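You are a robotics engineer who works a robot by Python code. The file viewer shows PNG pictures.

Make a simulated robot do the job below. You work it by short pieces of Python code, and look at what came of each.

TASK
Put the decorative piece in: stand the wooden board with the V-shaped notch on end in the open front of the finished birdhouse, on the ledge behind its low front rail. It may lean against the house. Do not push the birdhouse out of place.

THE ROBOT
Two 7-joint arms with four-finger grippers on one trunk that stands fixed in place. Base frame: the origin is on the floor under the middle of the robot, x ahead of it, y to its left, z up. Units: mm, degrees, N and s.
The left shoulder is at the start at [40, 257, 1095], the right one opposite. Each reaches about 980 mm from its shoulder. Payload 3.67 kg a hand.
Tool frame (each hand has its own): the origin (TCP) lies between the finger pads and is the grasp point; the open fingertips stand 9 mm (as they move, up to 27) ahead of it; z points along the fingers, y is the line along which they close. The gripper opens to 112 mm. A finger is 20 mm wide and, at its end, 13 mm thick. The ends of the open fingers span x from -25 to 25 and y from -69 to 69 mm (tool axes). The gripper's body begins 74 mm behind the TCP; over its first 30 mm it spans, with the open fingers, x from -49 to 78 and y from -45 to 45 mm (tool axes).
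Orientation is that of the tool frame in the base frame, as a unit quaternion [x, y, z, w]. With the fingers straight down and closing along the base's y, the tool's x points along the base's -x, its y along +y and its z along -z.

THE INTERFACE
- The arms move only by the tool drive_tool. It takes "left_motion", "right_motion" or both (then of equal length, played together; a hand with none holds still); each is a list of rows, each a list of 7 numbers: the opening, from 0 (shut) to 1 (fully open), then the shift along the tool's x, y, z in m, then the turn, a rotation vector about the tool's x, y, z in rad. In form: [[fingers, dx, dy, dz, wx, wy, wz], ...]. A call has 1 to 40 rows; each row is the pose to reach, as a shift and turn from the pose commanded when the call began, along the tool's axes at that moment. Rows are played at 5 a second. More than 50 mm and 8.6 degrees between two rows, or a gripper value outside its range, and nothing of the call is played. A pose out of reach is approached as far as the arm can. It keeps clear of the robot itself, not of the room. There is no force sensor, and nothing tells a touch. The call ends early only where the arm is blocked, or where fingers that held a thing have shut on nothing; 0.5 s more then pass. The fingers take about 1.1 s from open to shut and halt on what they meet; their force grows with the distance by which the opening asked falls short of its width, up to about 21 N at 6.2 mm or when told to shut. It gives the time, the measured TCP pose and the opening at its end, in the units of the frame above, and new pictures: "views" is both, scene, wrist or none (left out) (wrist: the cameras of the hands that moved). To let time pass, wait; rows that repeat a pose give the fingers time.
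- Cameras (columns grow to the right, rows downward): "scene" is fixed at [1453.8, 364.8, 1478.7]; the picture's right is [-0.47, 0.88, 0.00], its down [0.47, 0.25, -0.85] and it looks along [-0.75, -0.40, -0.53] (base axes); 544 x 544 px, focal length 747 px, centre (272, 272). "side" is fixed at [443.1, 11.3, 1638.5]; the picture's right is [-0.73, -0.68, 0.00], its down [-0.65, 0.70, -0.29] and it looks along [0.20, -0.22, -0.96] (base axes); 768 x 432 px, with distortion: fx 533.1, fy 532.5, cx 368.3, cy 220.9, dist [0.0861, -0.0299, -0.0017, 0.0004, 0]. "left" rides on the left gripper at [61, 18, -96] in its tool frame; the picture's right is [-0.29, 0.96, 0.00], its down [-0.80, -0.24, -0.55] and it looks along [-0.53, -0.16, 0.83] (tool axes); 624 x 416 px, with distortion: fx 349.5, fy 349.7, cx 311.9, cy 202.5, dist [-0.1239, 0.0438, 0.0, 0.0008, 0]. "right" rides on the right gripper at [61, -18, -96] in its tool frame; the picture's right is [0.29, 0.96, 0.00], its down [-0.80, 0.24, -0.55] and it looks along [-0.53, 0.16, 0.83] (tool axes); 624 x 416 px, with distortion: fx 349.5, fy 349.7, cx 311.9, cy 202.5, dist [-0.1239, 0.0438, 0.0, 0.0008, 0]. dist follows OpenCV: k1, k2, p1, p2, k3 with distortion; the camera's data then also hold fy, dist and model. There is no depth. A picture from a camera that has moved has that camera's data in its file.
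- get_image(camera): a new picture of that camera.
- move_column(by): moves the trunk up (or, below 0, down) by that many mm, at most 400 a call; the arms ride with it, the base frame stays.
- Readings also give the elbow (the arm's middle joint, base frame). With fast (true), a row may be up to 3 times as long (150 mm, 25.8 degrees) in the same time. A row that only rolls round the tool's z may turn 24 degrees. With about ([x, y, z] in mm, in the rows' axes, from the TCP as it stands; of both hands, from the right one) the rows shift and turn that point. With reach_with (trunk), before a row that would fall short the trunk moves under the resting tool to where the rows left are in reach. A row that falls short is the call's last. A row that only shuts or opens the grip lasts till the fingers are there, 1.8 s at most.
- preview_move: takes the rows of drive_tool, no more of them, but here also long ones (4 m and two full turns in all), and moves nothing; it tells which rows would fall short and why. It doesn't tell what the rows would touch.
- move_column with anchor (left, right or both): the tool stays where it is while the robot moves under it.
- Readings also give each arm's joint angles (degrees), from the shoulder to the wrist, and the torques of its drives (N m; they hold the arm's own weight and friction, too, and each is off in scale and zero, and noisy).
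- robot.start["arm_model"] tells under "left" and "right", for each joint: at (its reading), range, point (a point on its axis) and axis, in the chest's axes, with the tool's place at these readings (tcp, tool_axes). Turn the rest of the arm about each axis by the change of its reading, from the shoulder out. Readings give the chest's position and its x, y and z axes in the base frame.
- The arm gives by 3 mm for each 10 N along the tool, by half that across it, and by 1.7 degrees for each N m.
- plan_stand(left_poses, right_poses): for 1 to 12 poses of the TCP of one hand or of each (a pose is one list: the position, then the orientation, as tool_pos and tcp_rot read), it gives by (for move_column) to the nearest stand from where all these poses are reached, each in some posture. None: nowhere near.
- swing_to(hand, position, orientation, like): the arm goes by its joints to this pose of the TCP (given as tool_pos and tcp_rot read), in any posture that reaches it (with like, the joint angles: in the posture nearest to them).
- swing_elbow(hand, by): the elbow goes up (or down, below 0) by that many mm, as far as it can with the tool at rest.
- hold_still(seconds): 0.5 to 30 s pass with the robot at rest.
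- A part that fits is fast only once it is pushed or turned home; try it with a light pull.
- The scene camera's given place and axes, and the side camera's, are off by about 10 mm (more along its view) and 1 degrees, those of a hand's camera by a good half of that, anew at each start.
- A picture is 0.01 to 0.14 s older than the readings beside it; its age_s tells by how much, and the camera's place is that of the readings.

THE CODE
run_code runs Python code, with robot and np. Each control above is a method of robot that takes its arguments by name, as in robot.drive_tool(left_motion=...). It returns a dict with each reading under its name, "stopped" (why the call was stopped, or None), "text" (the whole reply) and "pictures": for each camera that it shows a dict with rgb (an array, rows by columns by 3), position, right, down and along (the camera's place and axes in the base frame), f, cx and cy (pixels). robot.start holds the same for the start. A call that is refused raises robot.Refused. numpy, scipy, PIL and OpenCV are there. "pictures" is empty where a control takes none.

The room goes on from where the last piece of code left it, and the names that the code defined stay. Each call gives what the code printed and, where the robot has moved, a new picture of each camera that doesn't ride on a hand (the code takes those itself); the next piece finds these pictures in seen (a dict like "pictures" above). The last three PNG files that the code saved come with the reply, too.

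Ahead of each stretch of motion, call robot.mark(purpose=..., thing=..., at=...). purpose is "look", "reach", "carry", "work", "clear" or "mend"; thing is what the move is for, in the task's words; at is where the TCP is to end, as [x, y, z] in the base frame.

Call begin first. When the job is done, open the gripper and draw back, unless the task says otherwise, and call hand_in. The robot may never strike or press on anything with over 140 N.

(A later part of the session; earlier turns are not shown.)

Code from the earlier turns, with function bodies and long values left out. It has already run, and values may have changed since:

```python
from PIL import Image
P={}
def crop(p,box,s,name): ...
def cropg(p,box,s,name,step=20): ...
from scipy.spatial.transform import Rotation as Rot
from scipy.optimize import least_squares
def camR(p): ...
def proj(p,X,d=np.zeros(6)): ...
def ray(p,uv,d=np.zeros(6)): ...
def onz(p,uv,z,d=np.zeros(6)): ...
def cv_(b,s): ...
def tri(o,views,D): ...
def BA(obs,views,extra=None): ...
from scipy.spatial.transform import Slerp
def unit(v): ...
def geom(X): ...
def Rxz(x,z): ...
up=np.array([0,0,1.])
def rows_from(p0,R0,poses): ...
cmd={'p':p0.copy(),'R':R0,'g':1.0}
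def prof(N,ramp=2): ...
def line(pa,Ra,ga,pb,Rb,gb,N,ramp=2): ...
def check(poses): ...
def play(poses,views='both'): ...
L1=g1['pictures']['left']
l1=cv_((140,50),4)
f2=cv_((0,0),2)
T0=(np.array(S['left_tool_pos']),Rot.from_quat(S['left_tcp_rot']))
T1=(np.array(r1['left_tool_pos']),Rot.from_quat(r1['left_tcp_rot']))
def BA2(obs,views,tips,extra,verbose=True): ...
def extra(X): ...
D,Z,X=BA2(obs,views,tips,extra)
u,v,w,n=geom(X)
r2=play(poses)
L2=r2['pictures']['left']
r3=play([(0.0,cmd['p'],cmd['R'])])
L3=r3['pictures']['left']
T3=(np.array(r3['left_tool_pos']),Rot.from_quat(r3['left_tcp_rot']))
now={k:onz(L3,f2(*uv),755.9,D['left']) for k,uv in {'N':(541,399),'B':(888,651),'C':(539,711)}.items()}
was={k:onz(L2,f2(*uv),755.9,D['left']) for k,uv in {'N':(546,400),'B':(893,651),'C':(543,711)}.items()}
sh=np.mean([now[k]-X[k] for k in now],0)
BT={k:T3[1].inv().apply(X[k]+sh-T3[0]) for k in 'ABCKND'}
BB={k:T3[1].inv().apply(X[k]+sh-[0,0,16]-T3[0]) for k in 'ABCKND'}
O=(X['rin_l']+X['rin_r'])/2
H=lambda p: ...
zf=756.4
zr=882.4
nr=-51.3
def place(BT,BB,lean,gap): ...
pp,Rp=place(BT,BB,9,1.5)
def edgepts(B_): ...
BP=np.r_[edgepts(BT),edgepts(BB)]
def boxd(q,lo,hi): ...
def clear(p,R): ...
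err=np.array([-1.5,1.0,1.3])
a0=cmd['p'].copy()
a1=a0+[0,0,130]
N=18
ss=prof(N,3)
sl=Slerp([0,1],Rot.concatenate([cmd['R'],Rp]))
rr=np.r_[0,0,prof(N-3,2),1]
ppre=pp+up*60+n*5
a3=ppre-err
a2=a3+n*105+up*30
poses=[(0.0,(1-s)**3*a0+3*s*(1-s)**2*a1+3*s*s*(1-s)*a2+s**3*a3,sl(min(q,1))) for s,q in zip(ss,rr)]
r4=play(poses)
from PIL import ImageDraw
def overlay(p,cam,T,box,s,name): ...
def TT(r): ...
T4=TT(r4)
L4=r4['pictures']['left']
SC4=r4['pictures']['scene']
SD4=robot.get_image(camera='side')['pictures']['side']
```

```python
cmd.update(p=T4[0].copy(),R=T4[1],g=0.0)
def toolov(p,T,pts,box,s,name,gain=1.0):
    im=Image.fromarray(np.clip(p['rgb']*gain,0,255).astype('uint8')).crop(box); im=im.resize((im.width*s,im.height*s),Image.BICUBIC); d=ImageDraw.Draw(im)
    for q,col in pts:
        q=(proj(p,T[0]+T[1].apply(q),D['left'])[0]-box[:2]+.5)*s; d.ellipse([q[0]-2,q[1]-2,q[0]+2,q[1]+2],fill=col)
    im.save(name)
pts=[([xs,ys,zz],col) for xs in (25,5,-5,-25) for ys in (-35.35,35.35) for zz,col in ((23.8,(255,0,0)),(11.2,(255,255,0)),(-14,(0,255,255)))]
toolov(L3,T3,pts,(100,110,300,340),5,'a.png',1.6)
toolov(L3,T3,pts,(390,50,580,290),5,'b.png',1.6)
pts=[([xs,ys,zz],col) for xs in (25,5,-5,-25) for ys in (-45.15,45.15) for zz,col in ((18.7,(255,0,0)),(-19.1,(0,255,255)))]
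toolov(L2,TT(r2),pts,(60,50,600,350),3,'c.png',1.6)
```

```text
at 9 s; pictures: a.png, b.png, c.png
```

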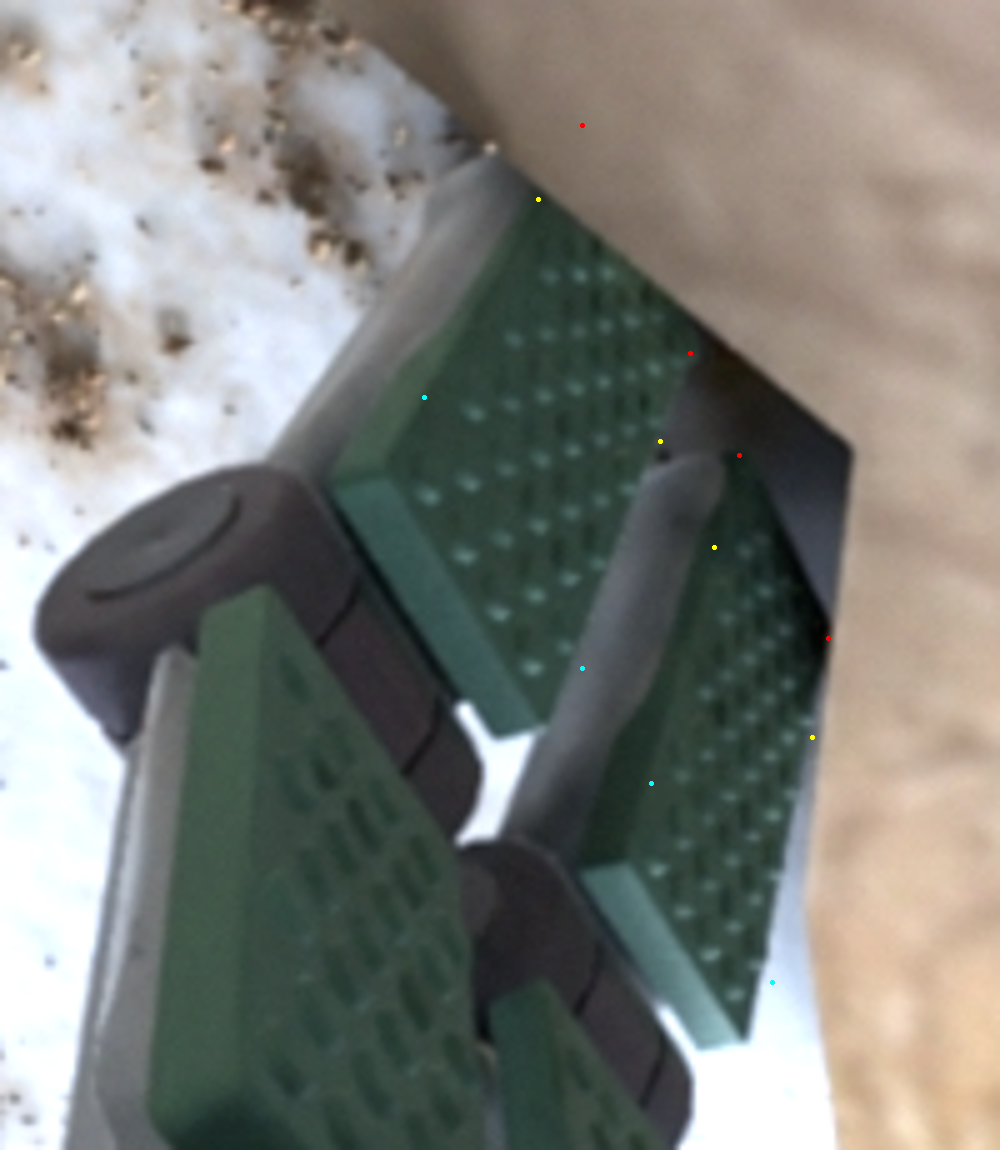

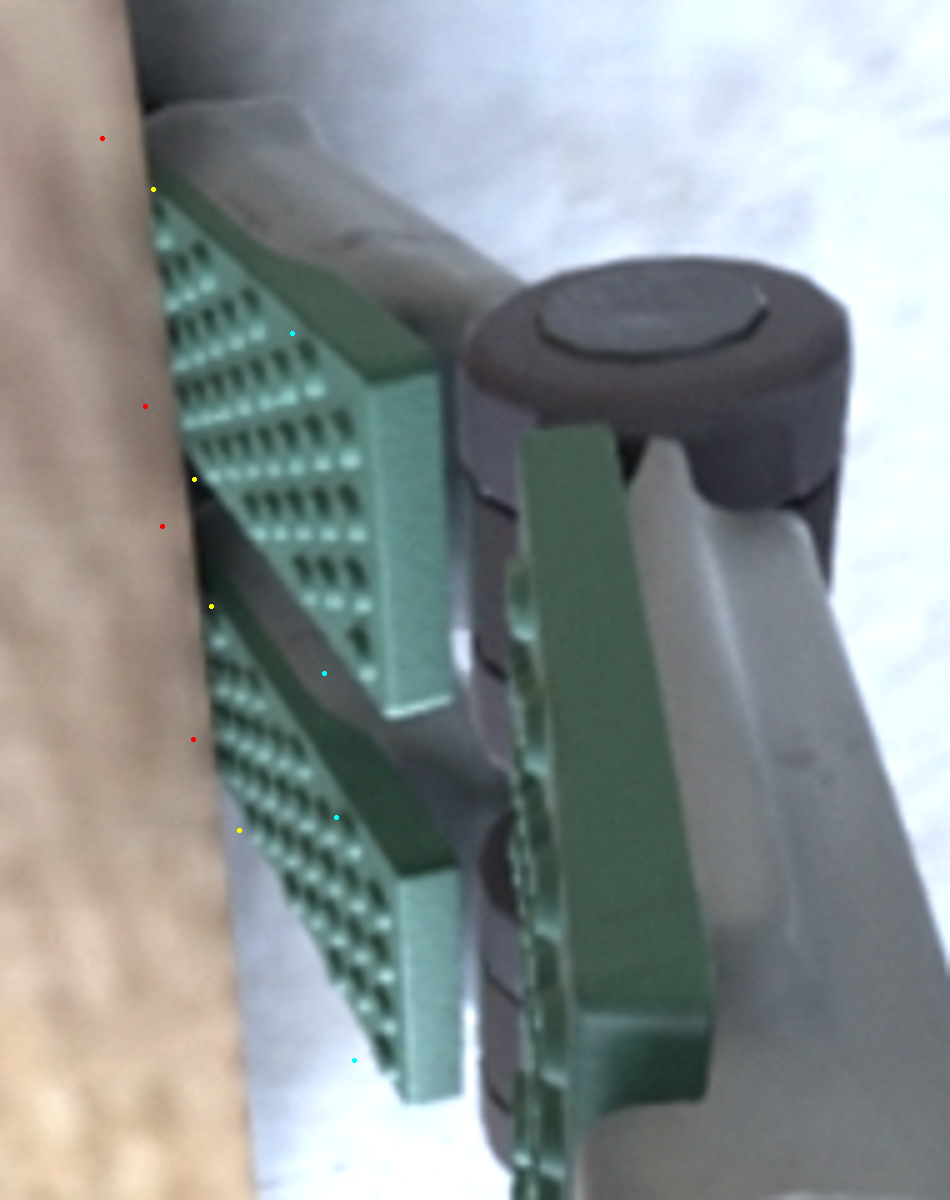

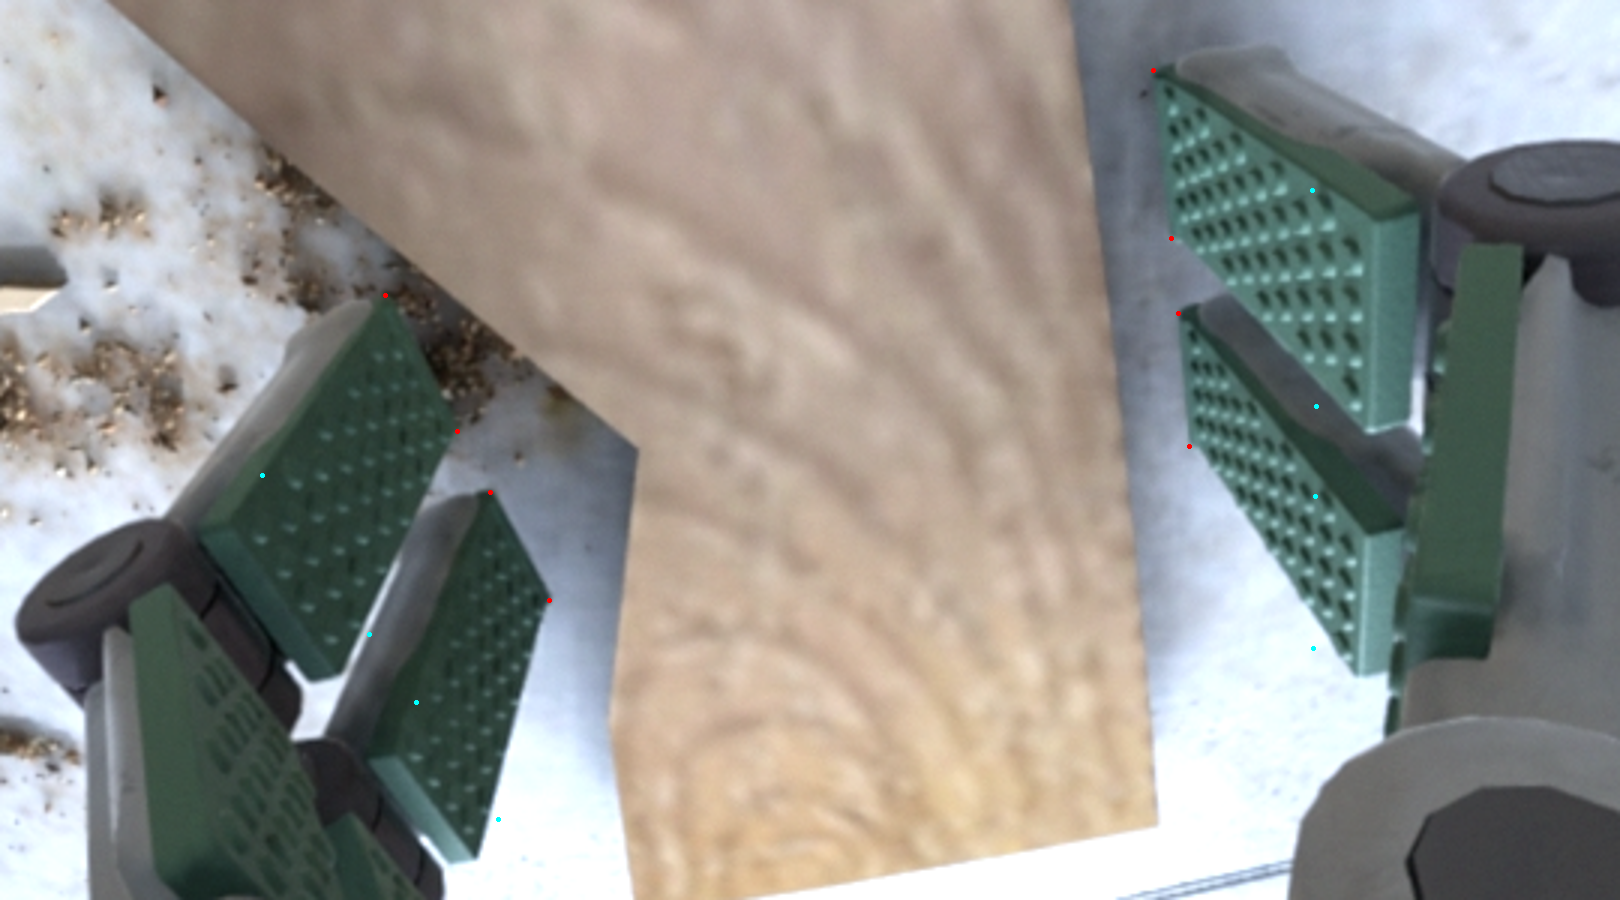

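```python
from scipy.ndimage import map_coordinates, gaussian_filter
def trace(p,T,ztop,xs,yguess,sgn):
    im=gaussian_filter(p['rgb'].astype(float),(0.7,0.7,0)); F=im[...,0]-im[...,2]
    out=[]
    for x,y0 in zip(xs,yguess):
        ys=y0+np.linspace(-5,5,101)*sgn
        uv=proj(p,T[0]+T[1].apply(np.c_[np.full(101,x),ys,np.full(101,ztop)]),D['left'])
        f=map_coordinates(F,[uv[:,1],uv[:,0]],order=1,mode='nearest'); g=np.gradient(gaussian_filter(f,2)); out.append(ys[np.argmin(g)])
    return np.array(out)
xs=np.arange(-80,51,5.)
print(xs)
for nm,p,T in (('hover',L1,T1),('down',L2,TT(r2)),('grip',L3,T3)):
    zt=T[0][2]-755.9
    B_={k:T[1].inv().apply(X[k]-T[0]) for k in 'ABCKND'}
    yv=trace(p,T,zt,xs,np.interp(xs,[B_[k][0] for k in 'CKND'],[B_[k][1] for k in 'CKND']),-1)
    ys=trace(p,T,zt,xs,np.full(len(xs),B_['B'][1]),1)
    print(nm);print(yv);print(ys);print(ys-yv)
# pad corners: back-project on planes x=const
def onx(p,T,uv,x):
    o,vv=ray(p,uv,D['left']); o=T[1].inv().apply(o-T[0]); vv=T[1].inv().apply(vv); return o+vv*(x-o[0])/vv[0]
ca=cv_((100,110),5); cb=cv_((390,50),5); cc=cv_((60,50),3)
print('grip',[onx(L3,T3,uv,x) for uv,x in [(ca(385,479),25),(ca(626,864),-5),(ca(749,1042),-25),(ca(750,453),-5),(cb(371,388),25),(cb(387,716),5),(cb(398,880),-5),(cb(404,1103),-25)]])
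print('free',[onx(L2,TT(r2),uv,x) for uv,x in [(cc(228,527),25),(cc(397,758),-5),(cc(478,858),-25),(cc(491,490),-5),(cc(1378,221),25),(cc(1368,431),5),(cc(1366,536),-5),(cc(1356,675),-25)]])
cropg(SC4,(140,320,330,440),6,'a.png')
cropg(SD4,(220,150,380,310),6,'b.png')
R4=robot.get_image(camera='right')['pictures']['right']
cropg(R4,(320,170,500,330),6,'c.png')
```

```text
[-80. -75. -70. -65. -60. -55. -50. -45. -40. -35. -30. -25. -20. -15. -10.  -5.   0.   5.  10.  15.  20.  25.  30.  35.  40.  45.  50.]
hover
[-54.9 -53.6 -51.9 -50.5 -49.3 -47.6 -46.2 -44.5 -43.1 -40.8 -38.4 -36.  -33.7 -31.2 -28.9 -26.4 -23.9 -21.7 -23.9 -28.9 -29.  -31.1 -35.1 -36.7
 -39.2 -41.6 -45.1]
[34.7 34.8 35.1 35.2 35.3 35.1 35.4 35.3 35.4 35.5 35.4 35.5 35.7 35.7 35.8 36.  36.  36.  35.9 36.1 36.2 36.2 36.2 36.3 36.4 36.4 37.2]
[89.5 88.4 87.  85.7 84.5 82.6 81.6 79.8 78.5 76.3 73.8 71.5 69.4 66.9 64.7 62.4 59.9 57.7 59.8 65.  65.2 67.3 71.2 73.  75.5 78.  82.3]
down
[-53.2 -51.9 -50.4 -48.9 -47.4 -46.  -44.5 -43.  -41.  -38.5 -36.1 -33.6 -31.1 -28.8 -26.4 -24.  -21.6 -23.8 -30.6 -28.5 -35.2 -34.1 -37.1 -39.3
 -47.  -46.3 -46.6]
[34.1 34.3 34.3 34.4 34.5 34.5 34.6 34.6 34.7 34.8 35.  34.9 35.  35.1 35.2 35.2 35.3 35.4 35.4 35.5 35.5 35.6 35.7 35.7 35.8 35.9 36. ]
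[87.3 86.1 84.6 83.3 81.9 80.4 79.  77.6 75.6 73.2 71.  68.4 66.  63.8 61.5 59.1 56.9 59.2 65.9 64.  70.6 69.7 72.7 75.  82.8 82.1 82.6]
grip
[-54.5 -53.  -51.5 -50.1 -48.6 -47.  -45.5 -43.9 -42.  -39.5 -37.  -34.6 -32.1 -29.8 -27.2 -24.8 -22.5 -24.3 -30.8 -29.6 -31.9 -34.6 -37.2 -39.7
 -47.1 -46.3 -46.6]
[33.  33.  33.1 33.3 33.4 33.5 33.6 33.7 33.8 33.8 34.  34.1 34.3 34.4 34.5 34.5 38.2 35.3 34.8 35.  35.  35.1 35.3 35.3 35.4 35.5 35.6]
[87.5 86.  84.7 83.4 82.  80.5 79.2 77.7 75.8 73.3 71.  68.7 66.4 64.2 61.7 59.3 60.7 59.7 65.6 64.7 66.9 69.7 72.5 75.  82.6 81.8 82.3]
grip [array([ 25. , -34.9, -22. ]), array([ -5. , -35.7, -20.8]), array([-25. , -36.4, -18.9]), array([ -5. , -34.4,  23.8]), array([ 25. ,  36.3, -21.7]), array([  5. ,  36.9, -19. ]), array([ -5. ,  36.5, -20.4]), array([-25. ,  37. , -18.3])]
free [array([ 25. , -45.2, -26.6]), array([ -5. , -45.3, -26.4]), array([-25. , -46.7, -24.1]), array([ -5. , -45.2,  19.2]), array([ 25. ,  46.5, -26.4]), array([  5. ,  47.3, -24.1]), array([ -5. ,  46.7, -25.6]), array([-25. ,  47.5, -23.6])]
at 9 s; pictures: a.png, b.png, c.png
```

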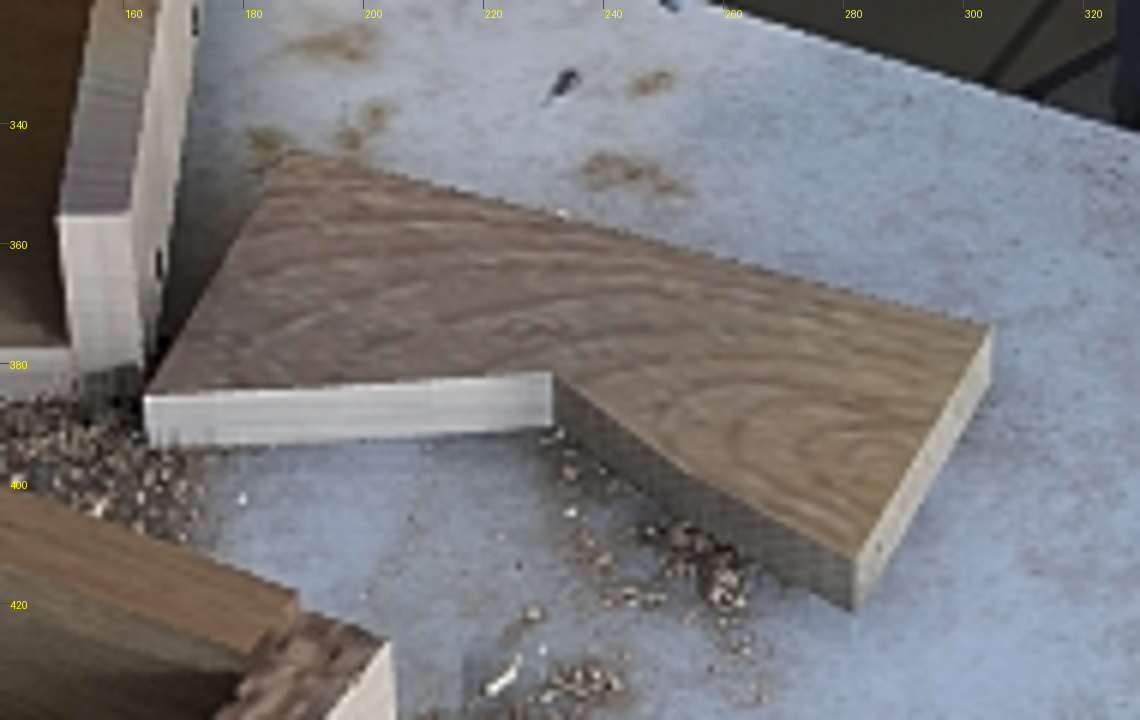

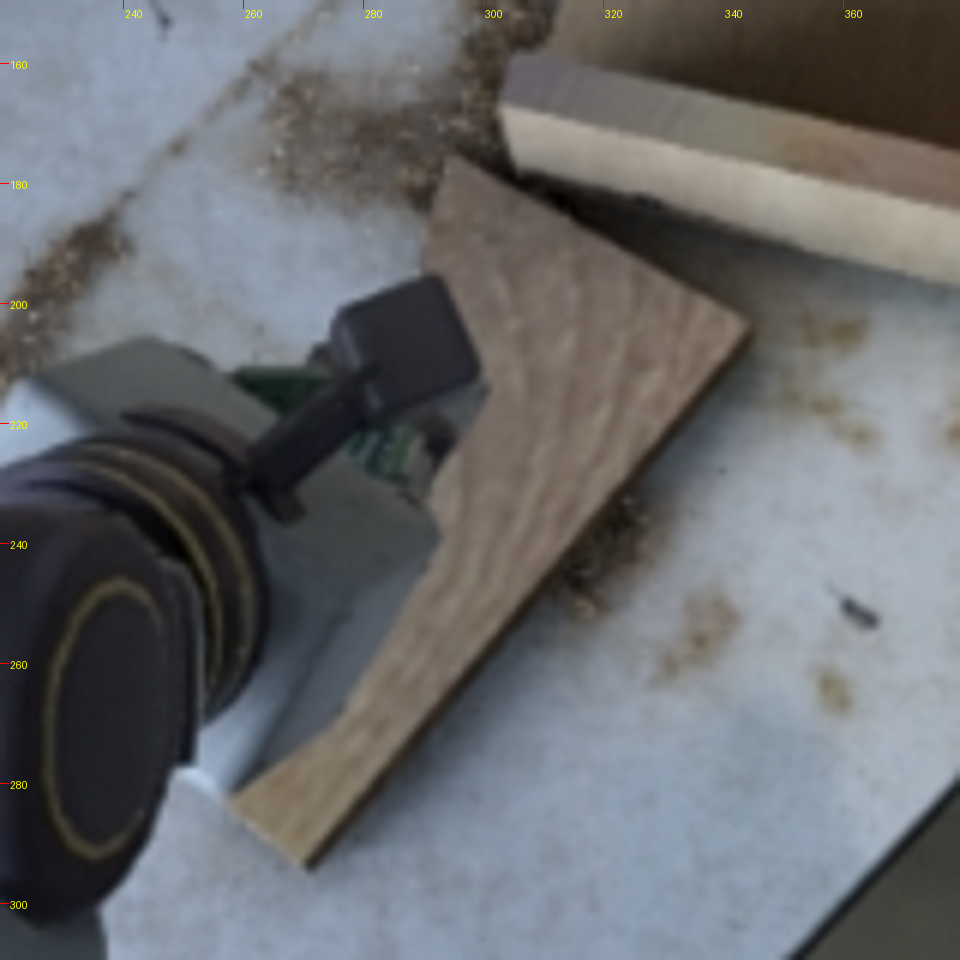

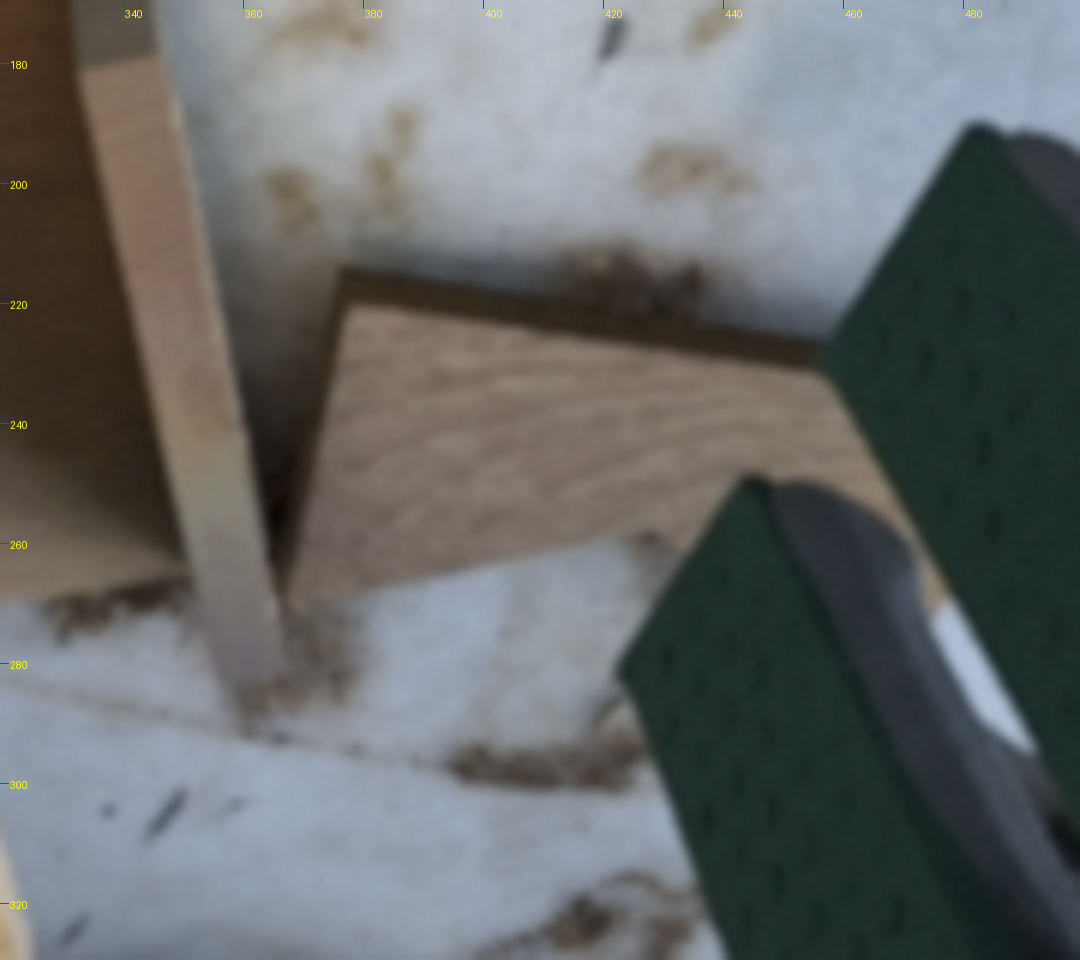

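```python
s4=cv_((140,320),6); d4=cv_((220,150),6)
m=[(k,onz(SC4,s4(*uv),755.9,D['scene'])) for k,uv in {'A':(284,152),'B':(991,327),'C':(855,559),'N':(553,371),'D':(146,396)}.items()]
m+=[(k,onz(SD4,d4(*uv),755.9,D['side'])) for k,uv in {'A':(749,322),'B':(305,864),'D':(450,153)}.items()]
def fit2d(m):
    def tf(x,p): return X['N']+Rot.from_rotvec([0,0,x[2]]).apply(p-X['N'])+[x[0],x[1],0]
    s=least_squares(lambda x:np.concatenate([(tf(x,X[k])-q)[:2] for k,q in m]),[0,0,0])
    print('fit',s.x[:2],np.degrees(s.x[2]),s.fun); return {k:tf(s.x,X[k]) for k in 'ABCKND'}
Y=fit2d(m); print(Y)
u=Y['B']-Y['A']; u[2]=0; u=unit(u); v=np.array([u[1],-u[0],0])
Rg=Rxz(-u,[0,0,-1]); pg=Y['N']-v*(22.2+8); pg[2]=766.0
ph=pg+up*32
N=9; ss=prof(N); c=ph+up*55; a0=cmd['p'].copy()
poses=[(min(0.85,0.85*(i+1)/5),(1-s)**2*a0+2*s*(1-s)*c+s*s*ph,R) for i,((g,p,R),s) in enumerate(zip(line(a0,cmd['R'],0,ph,Rg,0.85,N),ss))]
print(pg,check(poses).max(0), robot.preview_move(left_motion=rows_from(cmd['p'],cmd['R'],poses))['text'])
robot.mark(purpose='mend',thing='wooden board with the V-shaped notch',at=[float(x) for x in pg])
r5=play(poses); L5=r5['pictures']['left']; T5=TT(r5)
for k in 'NKBC': print(k,(proj(L5,Y[k],D['left'])[0]-[140,50]+.5)*4)
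cropg(L5,(140,50,500,330),4,'a.png')
```

```text
fit [ -6.2 -73.7] 7.716484719520957 [-0.6  0.  -0.2 -0.2  0.   0.1  0.5  0.1 -0.6 -0.4  0.9 -0.3 -0.1  0.3 -0.   0.4]
{'A': array([ 678.2, -179.3,  755.6]), 'B': array([656. ,  16.1, 755.8]), 'C': array([747.6,  24.4, 755.9]), 'K': array([738.5, -27.2, 756.2]), 'N': array([722.8, -72.1, 755.9]), 'D': array([ 776.5, -156.1,  755.8])}
[692.8 -75.5 766. ] [14.5  4.4] every row is in reach
t: 10.8
left_tool_pos: [694.1, -75.9, 796.7]
left_tcp_rot: [0.748, -0.664, -0.001, 0.002]
left_finger_gap: 94.9
left_joint angles: [78.7, -7.2, -77.2, 38.0, 72.1, -89.4, 140.5]
left_joint torques: [32.64, -2.85, 10.92, 4.1, -0.05, 0.03, 0.0]
left_elbow: [380.4, 179.8, 1034.4]
right_tool_pos: [478.4, -338.1, 1069.9]
right_tcp_rot: [0.0, 1.0, 0.0, -0.001]
right_finger_gap: 111.8
right_joint angles: [92.8, 67.5, -64.9, 110.5, -78.6, 115.3, -134.2]
right_joint torques: [17.66, -1.3, 12.92, -0.95, 0.1, 0.05, -0.05]
right_elbow: [199.8, -569.4, 1118.0]
left joints allow a turn about the tool's z of: [310.0, -30.0]
trunk travel left (down, up): [-216.0, 298.0]
chest position: [5.3, -1.8, 1094.6]
chest axes: [[1.0, 0.0001, -0.005], [-0.0001, 1.0, 0.0023], [0.005, -0.0023, 1.0]]
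stopped None err [ 1.3 -0.4 -1.3] [-0.1  0.2  0.3]
N [483.1 473.3]
K [454.  803.6]
B [1108.1  948.7]
C [ 489.9 1065.9]
at 11 s; pictures: scene, side, a.png
```

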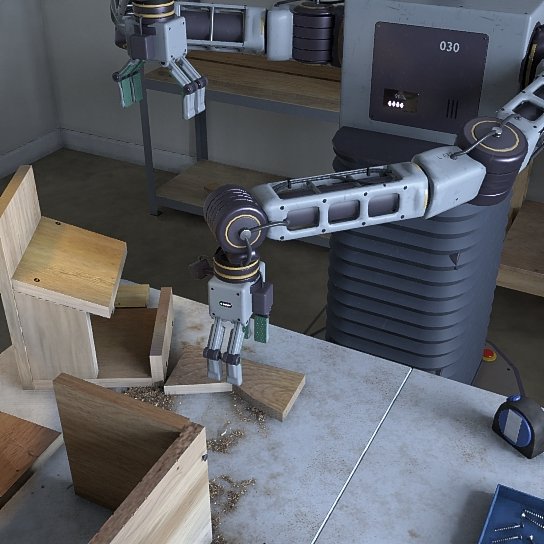

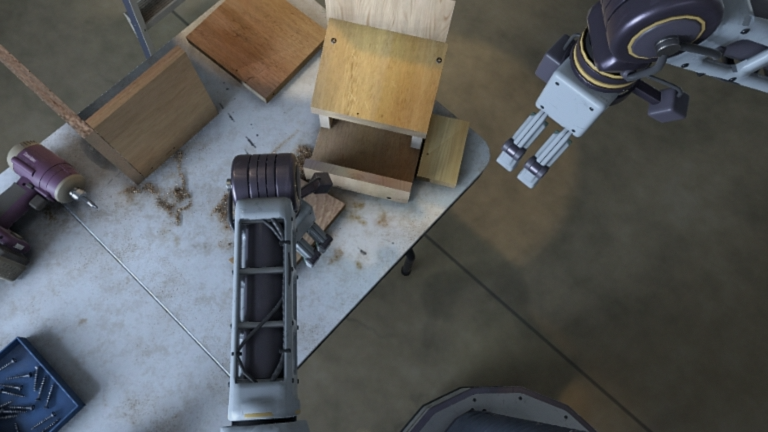

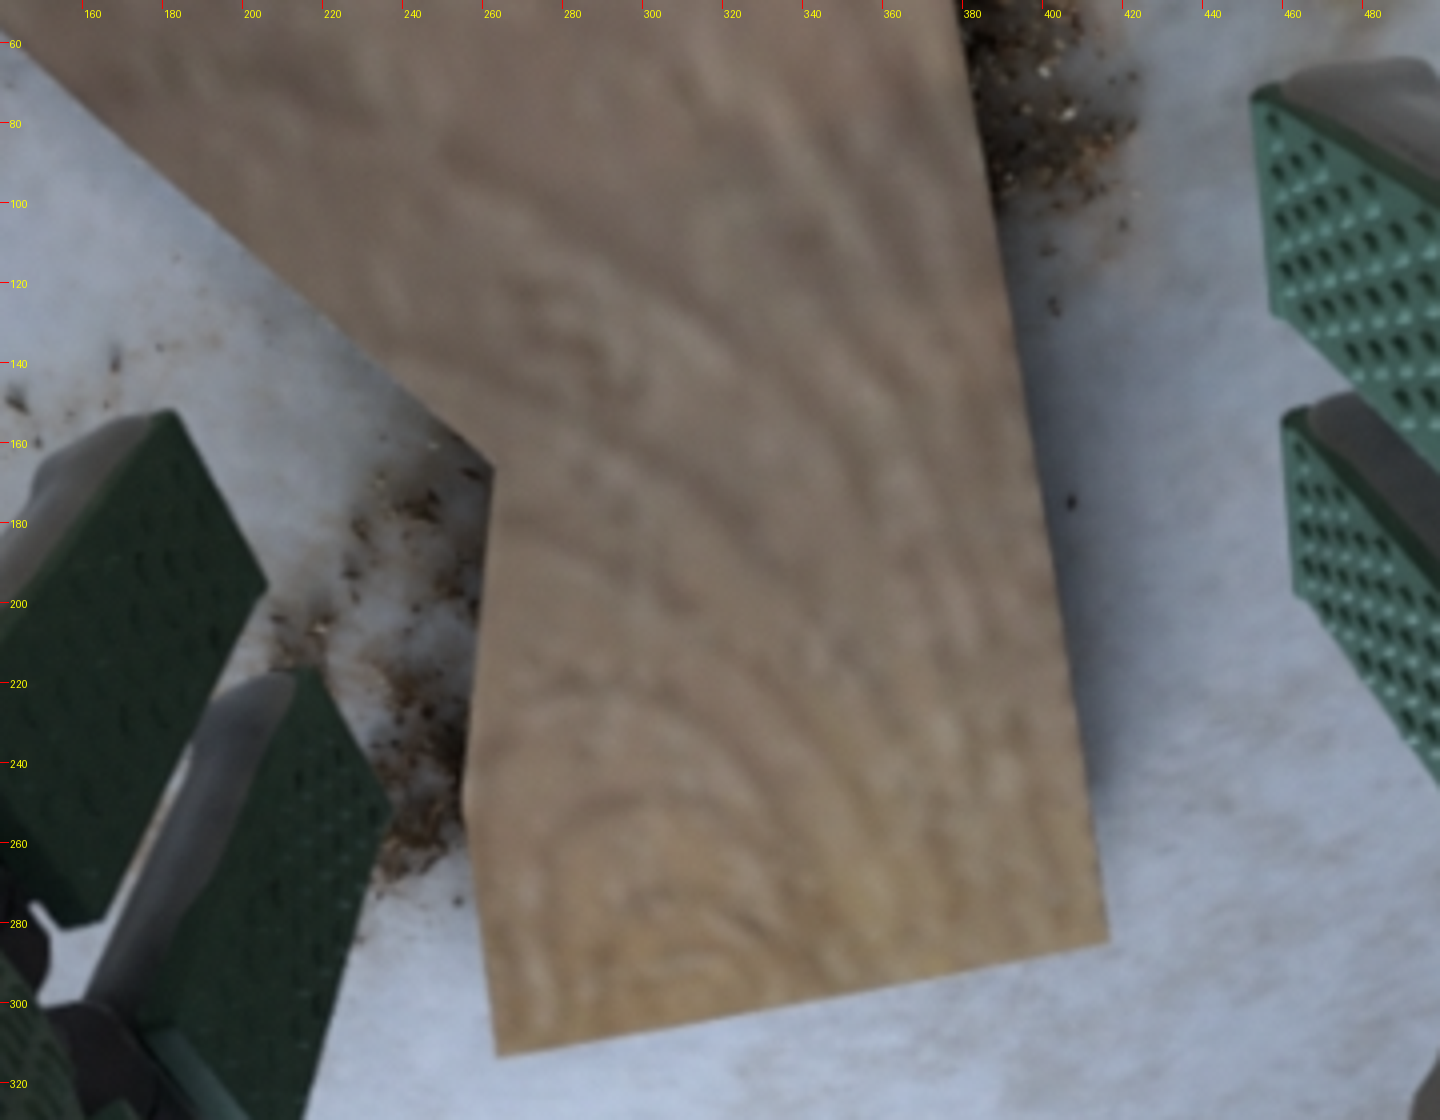

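```python
np.set_printoptions(precision=2,suppress=True,linewidth=170)
# hand camera expressed in the tool frame (as calibrated with the fingertips)
LT=dict(L1); LT['position']=(T0[1].inv().apply(P['left']['position']-T0[0])+T1[1].inv().apply(L1['position']-T1[0]))/2
M=(T0[1].inv().apply(camR(P['left']).T)+T1[1].inv().apply(camR(L1).T))/2; LT['right'],LT['down'],LT['along']=M
I=(np.zeros(3),Rot.identity())
def tp(p): q=dict(LT); q['rgb']=p['rgb']; return q
def tipline(uvs,z):
    q=np.array([onz(LT,uv,z,D['left']) for uv in uvs]); return q[:,:2].T
print(tipline([l1(*a) for a in [(200,395),(292,572),(336,652),(414,797),(1218,93),(1241,316),(1252,412),(1267,590)]],18.7))
def rfit(x,y):
    s=least_squares(lambda c:c[0]*x+c[1]-y,np.polyfit(x,y,1),loss='cauchy',f_scale=0.2); return s.x
def vfit(p,zt,Nuv):
    q=tp(p); Nn=onz(LT,Nuv,zt,D['left'])
    x1=Nn[0]+np.arange(-38,-3,1.); x2=Nn[0]+np.arange(4,50,1.); x3=np.arange(-85,40,2.)
    c1=rfit(x1,trace(q,I,zt,x1,Nn[1]+0.485*(x1-Nn[0]),-1)); c2=rfit(x2,trace(q,I,zt,x2,Nn[1]-0.49*(x2-Nn[0]),-1)); c3=rfit(x3,trace(q,I,zt,x3,Nn[1]+57+0*x3,1))
    print('N',Nn,'lines',c1,c2,c3,'flat slope deg',np.degrees(c3[0]).round(2))
    print(' V at -25,+25',np.polyval(c1,-25).round(2),np.polyval(c2,25).round(2),'flat',np.polyval(c3,[-25,25]),'widths',(np.polyval(c3,-25)-np.polyval(c1,-25)).round(2),(np.polyval(c3,25)-np.polyval(c2,25)).round(2))
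    return Nn,c1,c2,c3
print('first grip'); vfit(L3,11.2,f2(541,399))
print('now'); Nn,c1,c2,c3=vfit(L5,T5[0][2]-755.9,l1(495,467))
print(onz(LT,l1(1111,941),T5[0][2]-755.9,D['left']),onz(LT,l1(497,1057),T5[0][2]-755.9,D['left']))
```

```text
[[ 24.4    4.78  -5.16 -25.17  24.73   4.77  -4.95 -25.11]
 [-45.48 -45.58 -45.46 -45.49  45.24  45.18  45.35  45.31]]
first grip
N [ -0.23 -22.8   11.2 ] lines [  0.49 -22.58] [ -0.5  -22.89] [ 0.02 34.65] flat slope deg 1.14
 V at -25,+25 -34.82 -35.47 flat [34.16 35.15] widths 68.98 70.62
now
N [ -0.51 -29.13  40.8 ] lines [  0.49 -28.93] [ -0.5  -29.25] [ 0.02 28.23] flat slope deg 0.98
 V at -25,+25 -41.15 -41.79 flat [27.8  28.66] widths 68.95 70.44
[-95.9   26.61  40.8 ] [-93.56 -65.35  40.8 ]
at 11 s; pictures: none, as the robot has not moved
```

```python
def centre(c1,c2,c3,push):
    th=np.arctan(c3[0]); ex=np.array([np.cos(th),np.sin(th)]); ey=np.array([-ex[1],ex[0]])
    def f(m):
        a=m-25.15*ex; b=m+24.6*ex; return [np.polyval(c1,a[0])-a[1],np.polyval(c2,b[0])-b[1]]
    m=least_squares(f,[0,-35]).x; W=(np.polyval(c3,m[0])-m[1])*np.cos(th)
    return m+ey*(W/2+push),th,W
dxy,th,W=centre(c1,c2,c3,7); print(dxy,np.degrees(th),W)
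d=T5[1].apply(np.r_[dxy,T5[0][2]-765.8])
tgt=cmd['p']+d; Rt=cmd['R']*Rot.from_rotvec([0,0,th])
poses=line(cmd['p'],cmd['R'],0.85,tgt,Rt,0.85,4)
r6=play(poses); L6=r6['pictures']['left']; T6=TT(r6)
Ng=Rot.from_rotvec([0,0,-th]).apply(np.r_[Nn[:2]-dxy,T6[0][2]-755.9])
Nn6,c1,c2,c3=vfit(L6,T6[0][2]-755.9,proj(LT,Ng,D['left'])[0]); print(centre(c1,c2,c3,7))
cropg(L6,(0,0,624,416),2,'a.png',step=50)
```

```text
[-1.94  0.4 ] 0.9806668770236019 69.58795605087604
t: 12.1
left_tool_pos: [693.2, -75.3, 765.9]
left_tcp_rot: [0.74, -0.672, -0.002, 0.003]
left_finger_gap: 94.9
left_joint angles: [76.5, -8.0, -77.6, 36.0, 70.8, -87.1, 138.5]
left_joint torques: [31.24, -3.41, 9.79, 3.36, -0.1, 0.0, -0.1]
left_elbow: [380.3, 175.6, 1022.3]
right_tool_pos: [478.5, -338.0, 1069.9]
right_tcp_rot: [0.0, 1.0, 0.0, -0.001]
right_finger_gap: 111.8
right_joint angles: [92.8, 67.5, -64.9, 110.5, -78.6, 115.3, -134.2]
right_joint torques: [17.46, -0.55, 12.69, -1.02, 0.07, 0.05, -0.03]
right_elbow: [199.8, -569.4, 1118.0]
left joints allow a turn about the tool's z of: [310.0, -30.0]
trunk travel left (down, up): [-216.0, 298.0]
chest position: [5.3, -1.7, 1094.6]
chest axes: [[1.0, 0.0, -0.005], [0.0, 1.0, 0.0022], [0.005, -0.0022, 1.0]]
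stopped None err [ 1.19 -1.59 -1.2 ] [-0.1   0.4   0.02]
N [  0.93 -29.54  10.  ] lines [  0.47 -29.81] [ -0.52 -29.35] [-0.   27.46] flat slope deg -0.06
 V at -25,+25 -41.57 -42.42 flat [27.49 27.44] widths 69.06 69.85
(array([-0.47, -0.23]), np.float64(-0.001043994799768773), np.float64(69.37575187130085))
at 12 s; pictures: scene, side, a.png
```

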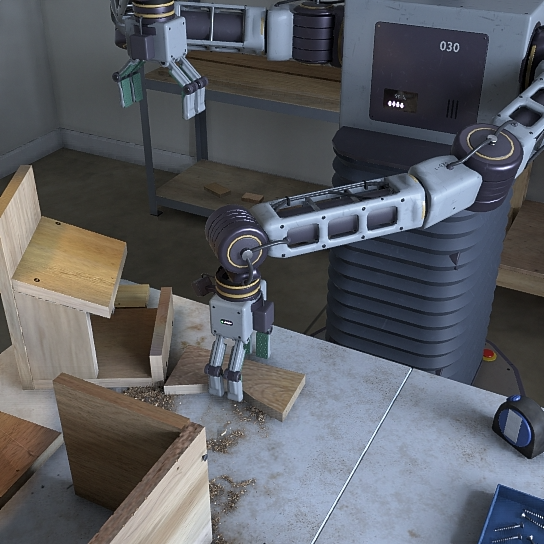

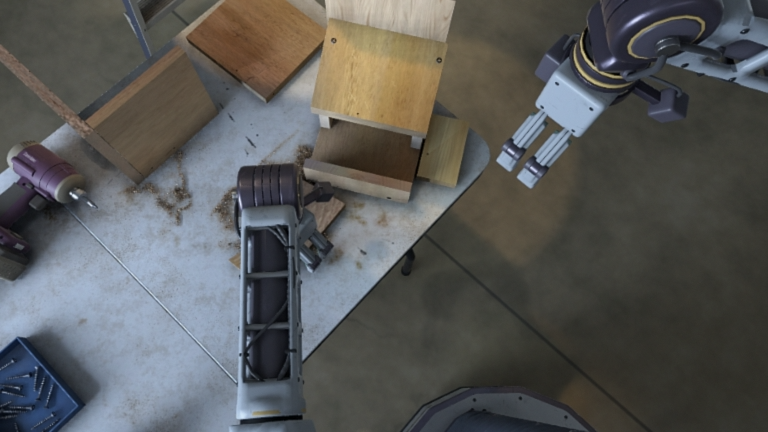

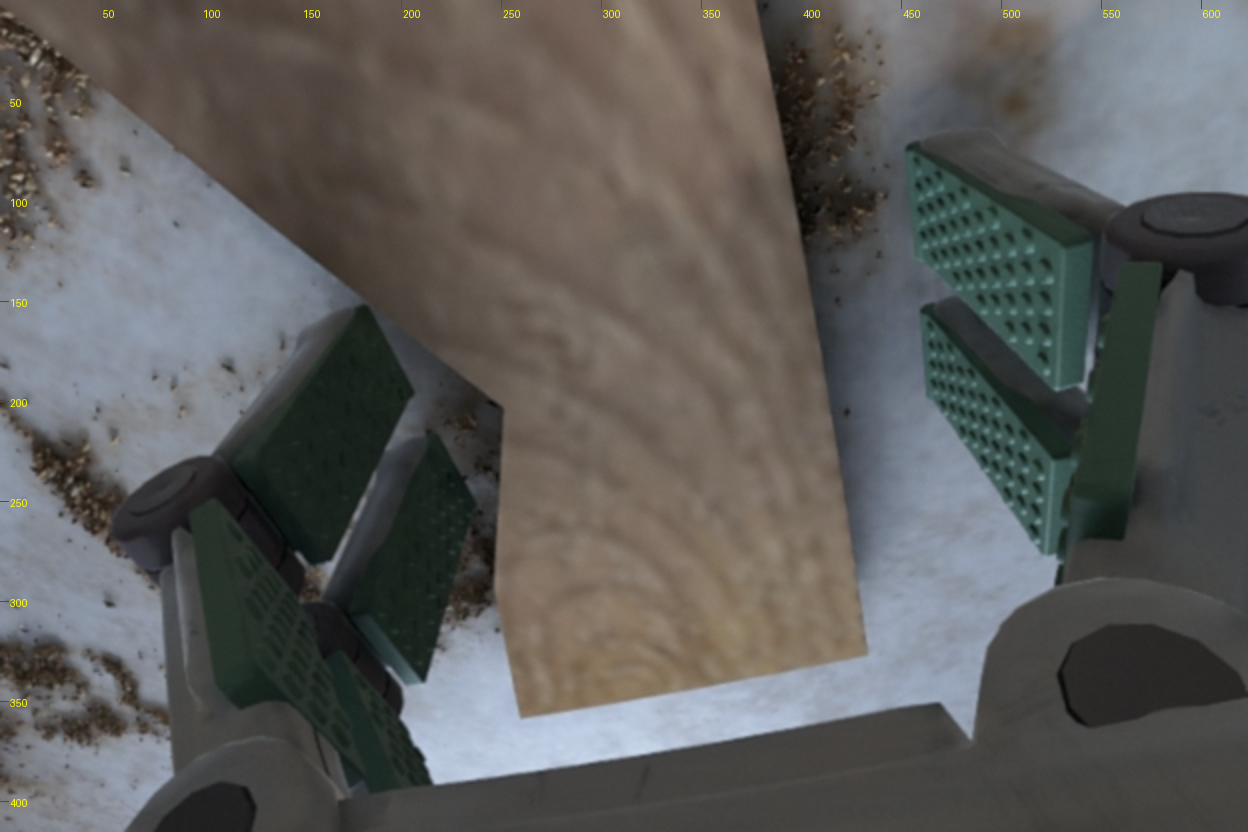

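```python
pc=cmd['p']+cmd['R'].apply([-0.5,0,0]); Rc=cmd['R']
r7=play([(0.77,pc,Rc),(0.69,pc,Rc),(0.61,pc,Rc),(0.0,pc,Rc)]); T7=TT(r7)
L7=robot.get_image(camera='left')['pictures']['left']
zt=T7[0][2]-755.9
Nn7,c1,c2,c3=vfit(L7,zt,proj(LT,[1,-22.4,zt],D['left'])[0]); print(centre(c1,c2,c3,0))
cropg(L7,(0,0,624,416),2,'a.png',step=50)
```

```text
t: 14.2
left_tool_pos: [692.6, -73.7, 766.1]
left_tcp_rot: [0.74, -0.672, -0.002, -0.002]
left_finger_gap: 70.6
left_joint angles: [76.4, -7.9, -77.7, 36.3, 70.5, -87.3, 138.8]
left_joint torques: [31.13, -2.91, 10.27, 4.22, 0.03, 0.12, 0.04]
left_elbow: [376.7, 176.6, 1019.9]
right_tool_pos: [478.4, -338.1, 1069.9]
right_tcp_rot: [0.0, 1.0, 0.0, -0.001]
right_finger_gap: 111.8
right_joint angles: [92.8, 67.5, -64.9, 110.4, -78.6, 115.3, -134.2]
right_joint torques: [17.24, -1.17, 12.93, -0.99, 0.08, 0.07, 0.02]
right_elbow: [199.8, -569.4, 1118.0]
left joints allow a turn about the tool's z of: [310.0, -30.0]
trunk travel left (down, up): [-216.0, 298.0]
chest position: [5.1, -1.7, 1094.6]
chest axes: [[1.0, 0.0, -0.0049], [0.0, 1.0, 0.0022], [0.0049, -0.0022, 1.0]]
stopped None err [ 0.64 -0.49 -1.  ] [0.32 0.02 0.02]
N [  1.  -22.4  10.2] lines [  0.46 -23.56] [ -0.53 -21.6 ] [-0.01 34.65] flat slope deg -0.33
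 V at -25,+25 -34.97 -34.92 flat [34.79 34.5 ] widths 69.76 69.42
(array([ 0.82, -0.13]), np.float64(-0.005679831951992854), np.float64(69.53871126679032))
at 14 s; pictures: scene, side, a.png
```

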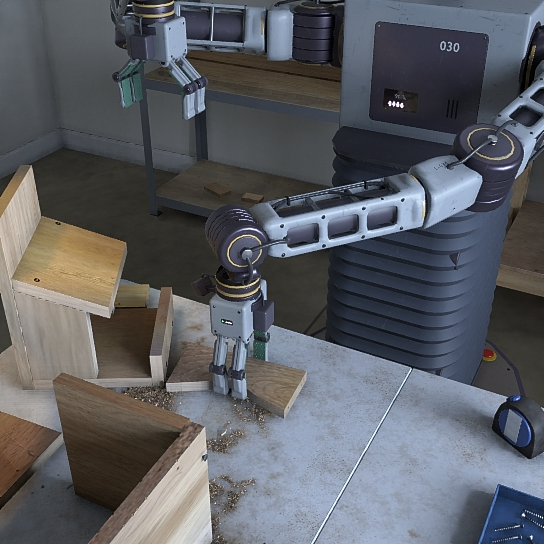

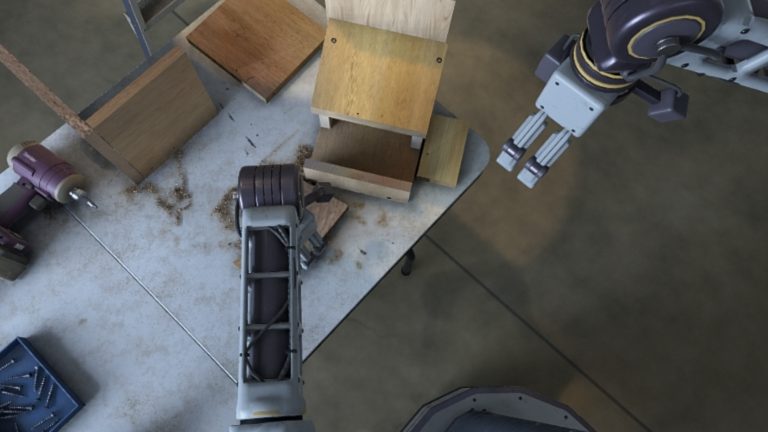

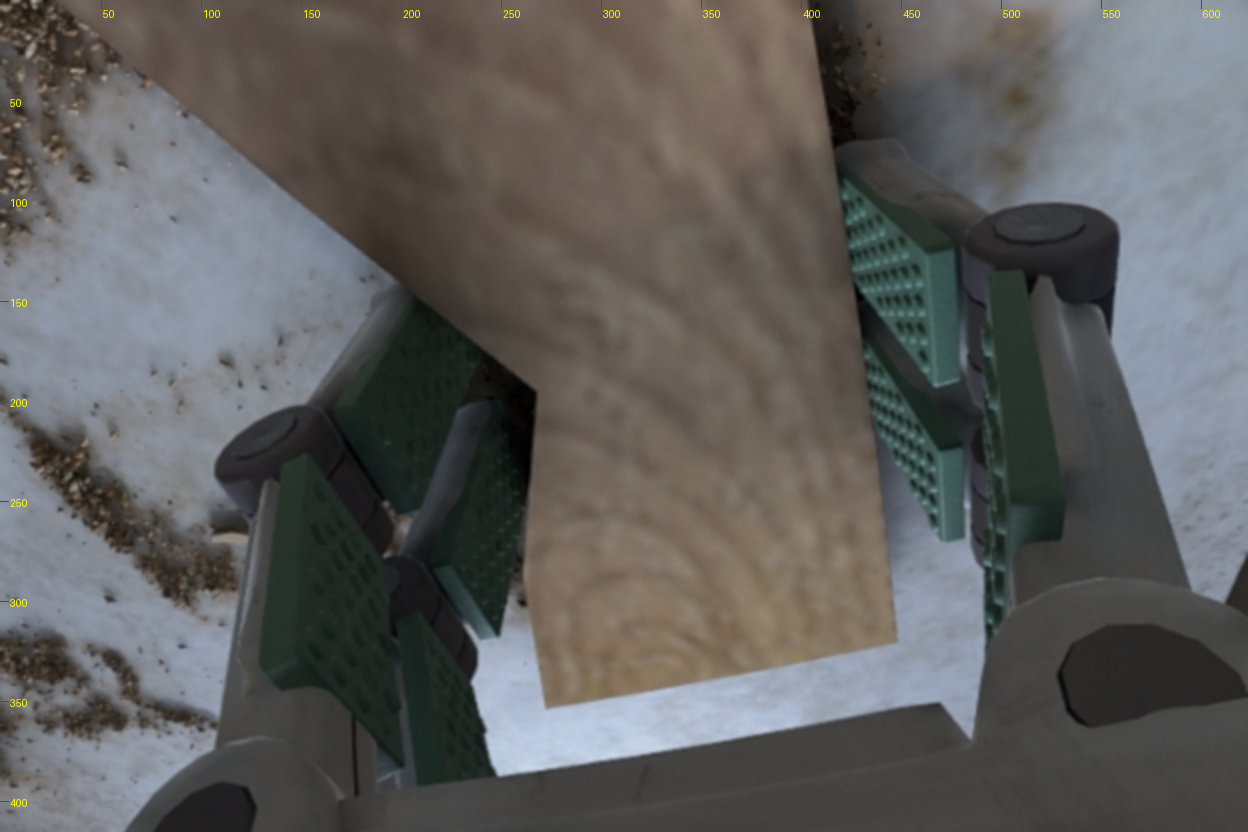

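```python
robot.mark(purpose='carry',thing='wooden board with the V-shaped notch',at=[float(x) for x in pp])
r8=play(line(cmd['p'],cmd['R'],0.0,cmd['p']+up*20+n*4,cmd['R'],0.0,4)); T8=TT(r8)
L8=robot.get_image(camera='left')['pictures']['left']
Nn8,c1,c2,c3=vfit(L8,zt,proj(LT,[2,-22.6,zt],D['left'])[0])
cropg(L8,(0,0,624,416),2,'a.png',step=50)
cropg(robot.get_image(camera='scene')['pictures']['scene'],(140,300,330,440),6,'b.png')
```

```text
t: 15.3
left_tool_pos: [690.5, -68.9, 786.1]
left_tcp_rot: [0.74, -0.672, -0.001, -0.002]
left_finger_gap: 70.6
left_joint angles: [78.1, -5.5, -78.8, 40.4, 72.8, -88.6, 140.5]
left_joint torques: [33.42, -3.47, 12.4, 3.46, 0.1, -0.1, -0.01]
left_elbow: [381.6, 192.4, 1029.7]
right_tool_pos: [478.5, -337.9, 1069.8]
right_tcp_rot: [0.0, 1.0, 0.0, -0.001]
right_finger_gap: 111.8
right_joint angles: [92.8, 67.5, -64.9, 110.5, -78.7, 115.2, -134.2]
right_joint torques: [17.44, -1.22, 12.79, -1.59, 0.11, 0.16, -0.07]
right_elbow: [198.4, -571.1, 1117.7]
left joints allow a turn about the tool's z of: [310.0, -30.0]
trunk travel left (down, up): [-216.0, 298.0]
chest position: [5.4, -1.4, 1094.9]
chest axes: [[1.0, 0.0, -0.0051], [0.0, 1.0, 0.002], [0.0051, -0.002, 1.0]]
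stopped None err [ 0.52  0.84 -1.  ] [ 0.25 -0.07  0.02]
N [  2.  -22.6  10.2] lines [  0.47 -23.3 ] [ -0.53 -21.65] [-0.01 34.59] flat slope deg -0.34
 V at -25,+25 -35.07 -34.95 flat [34.74 34.45] widths 69.81 69.4
at 15 s; pictures: scene, side, a.png, b.png
```

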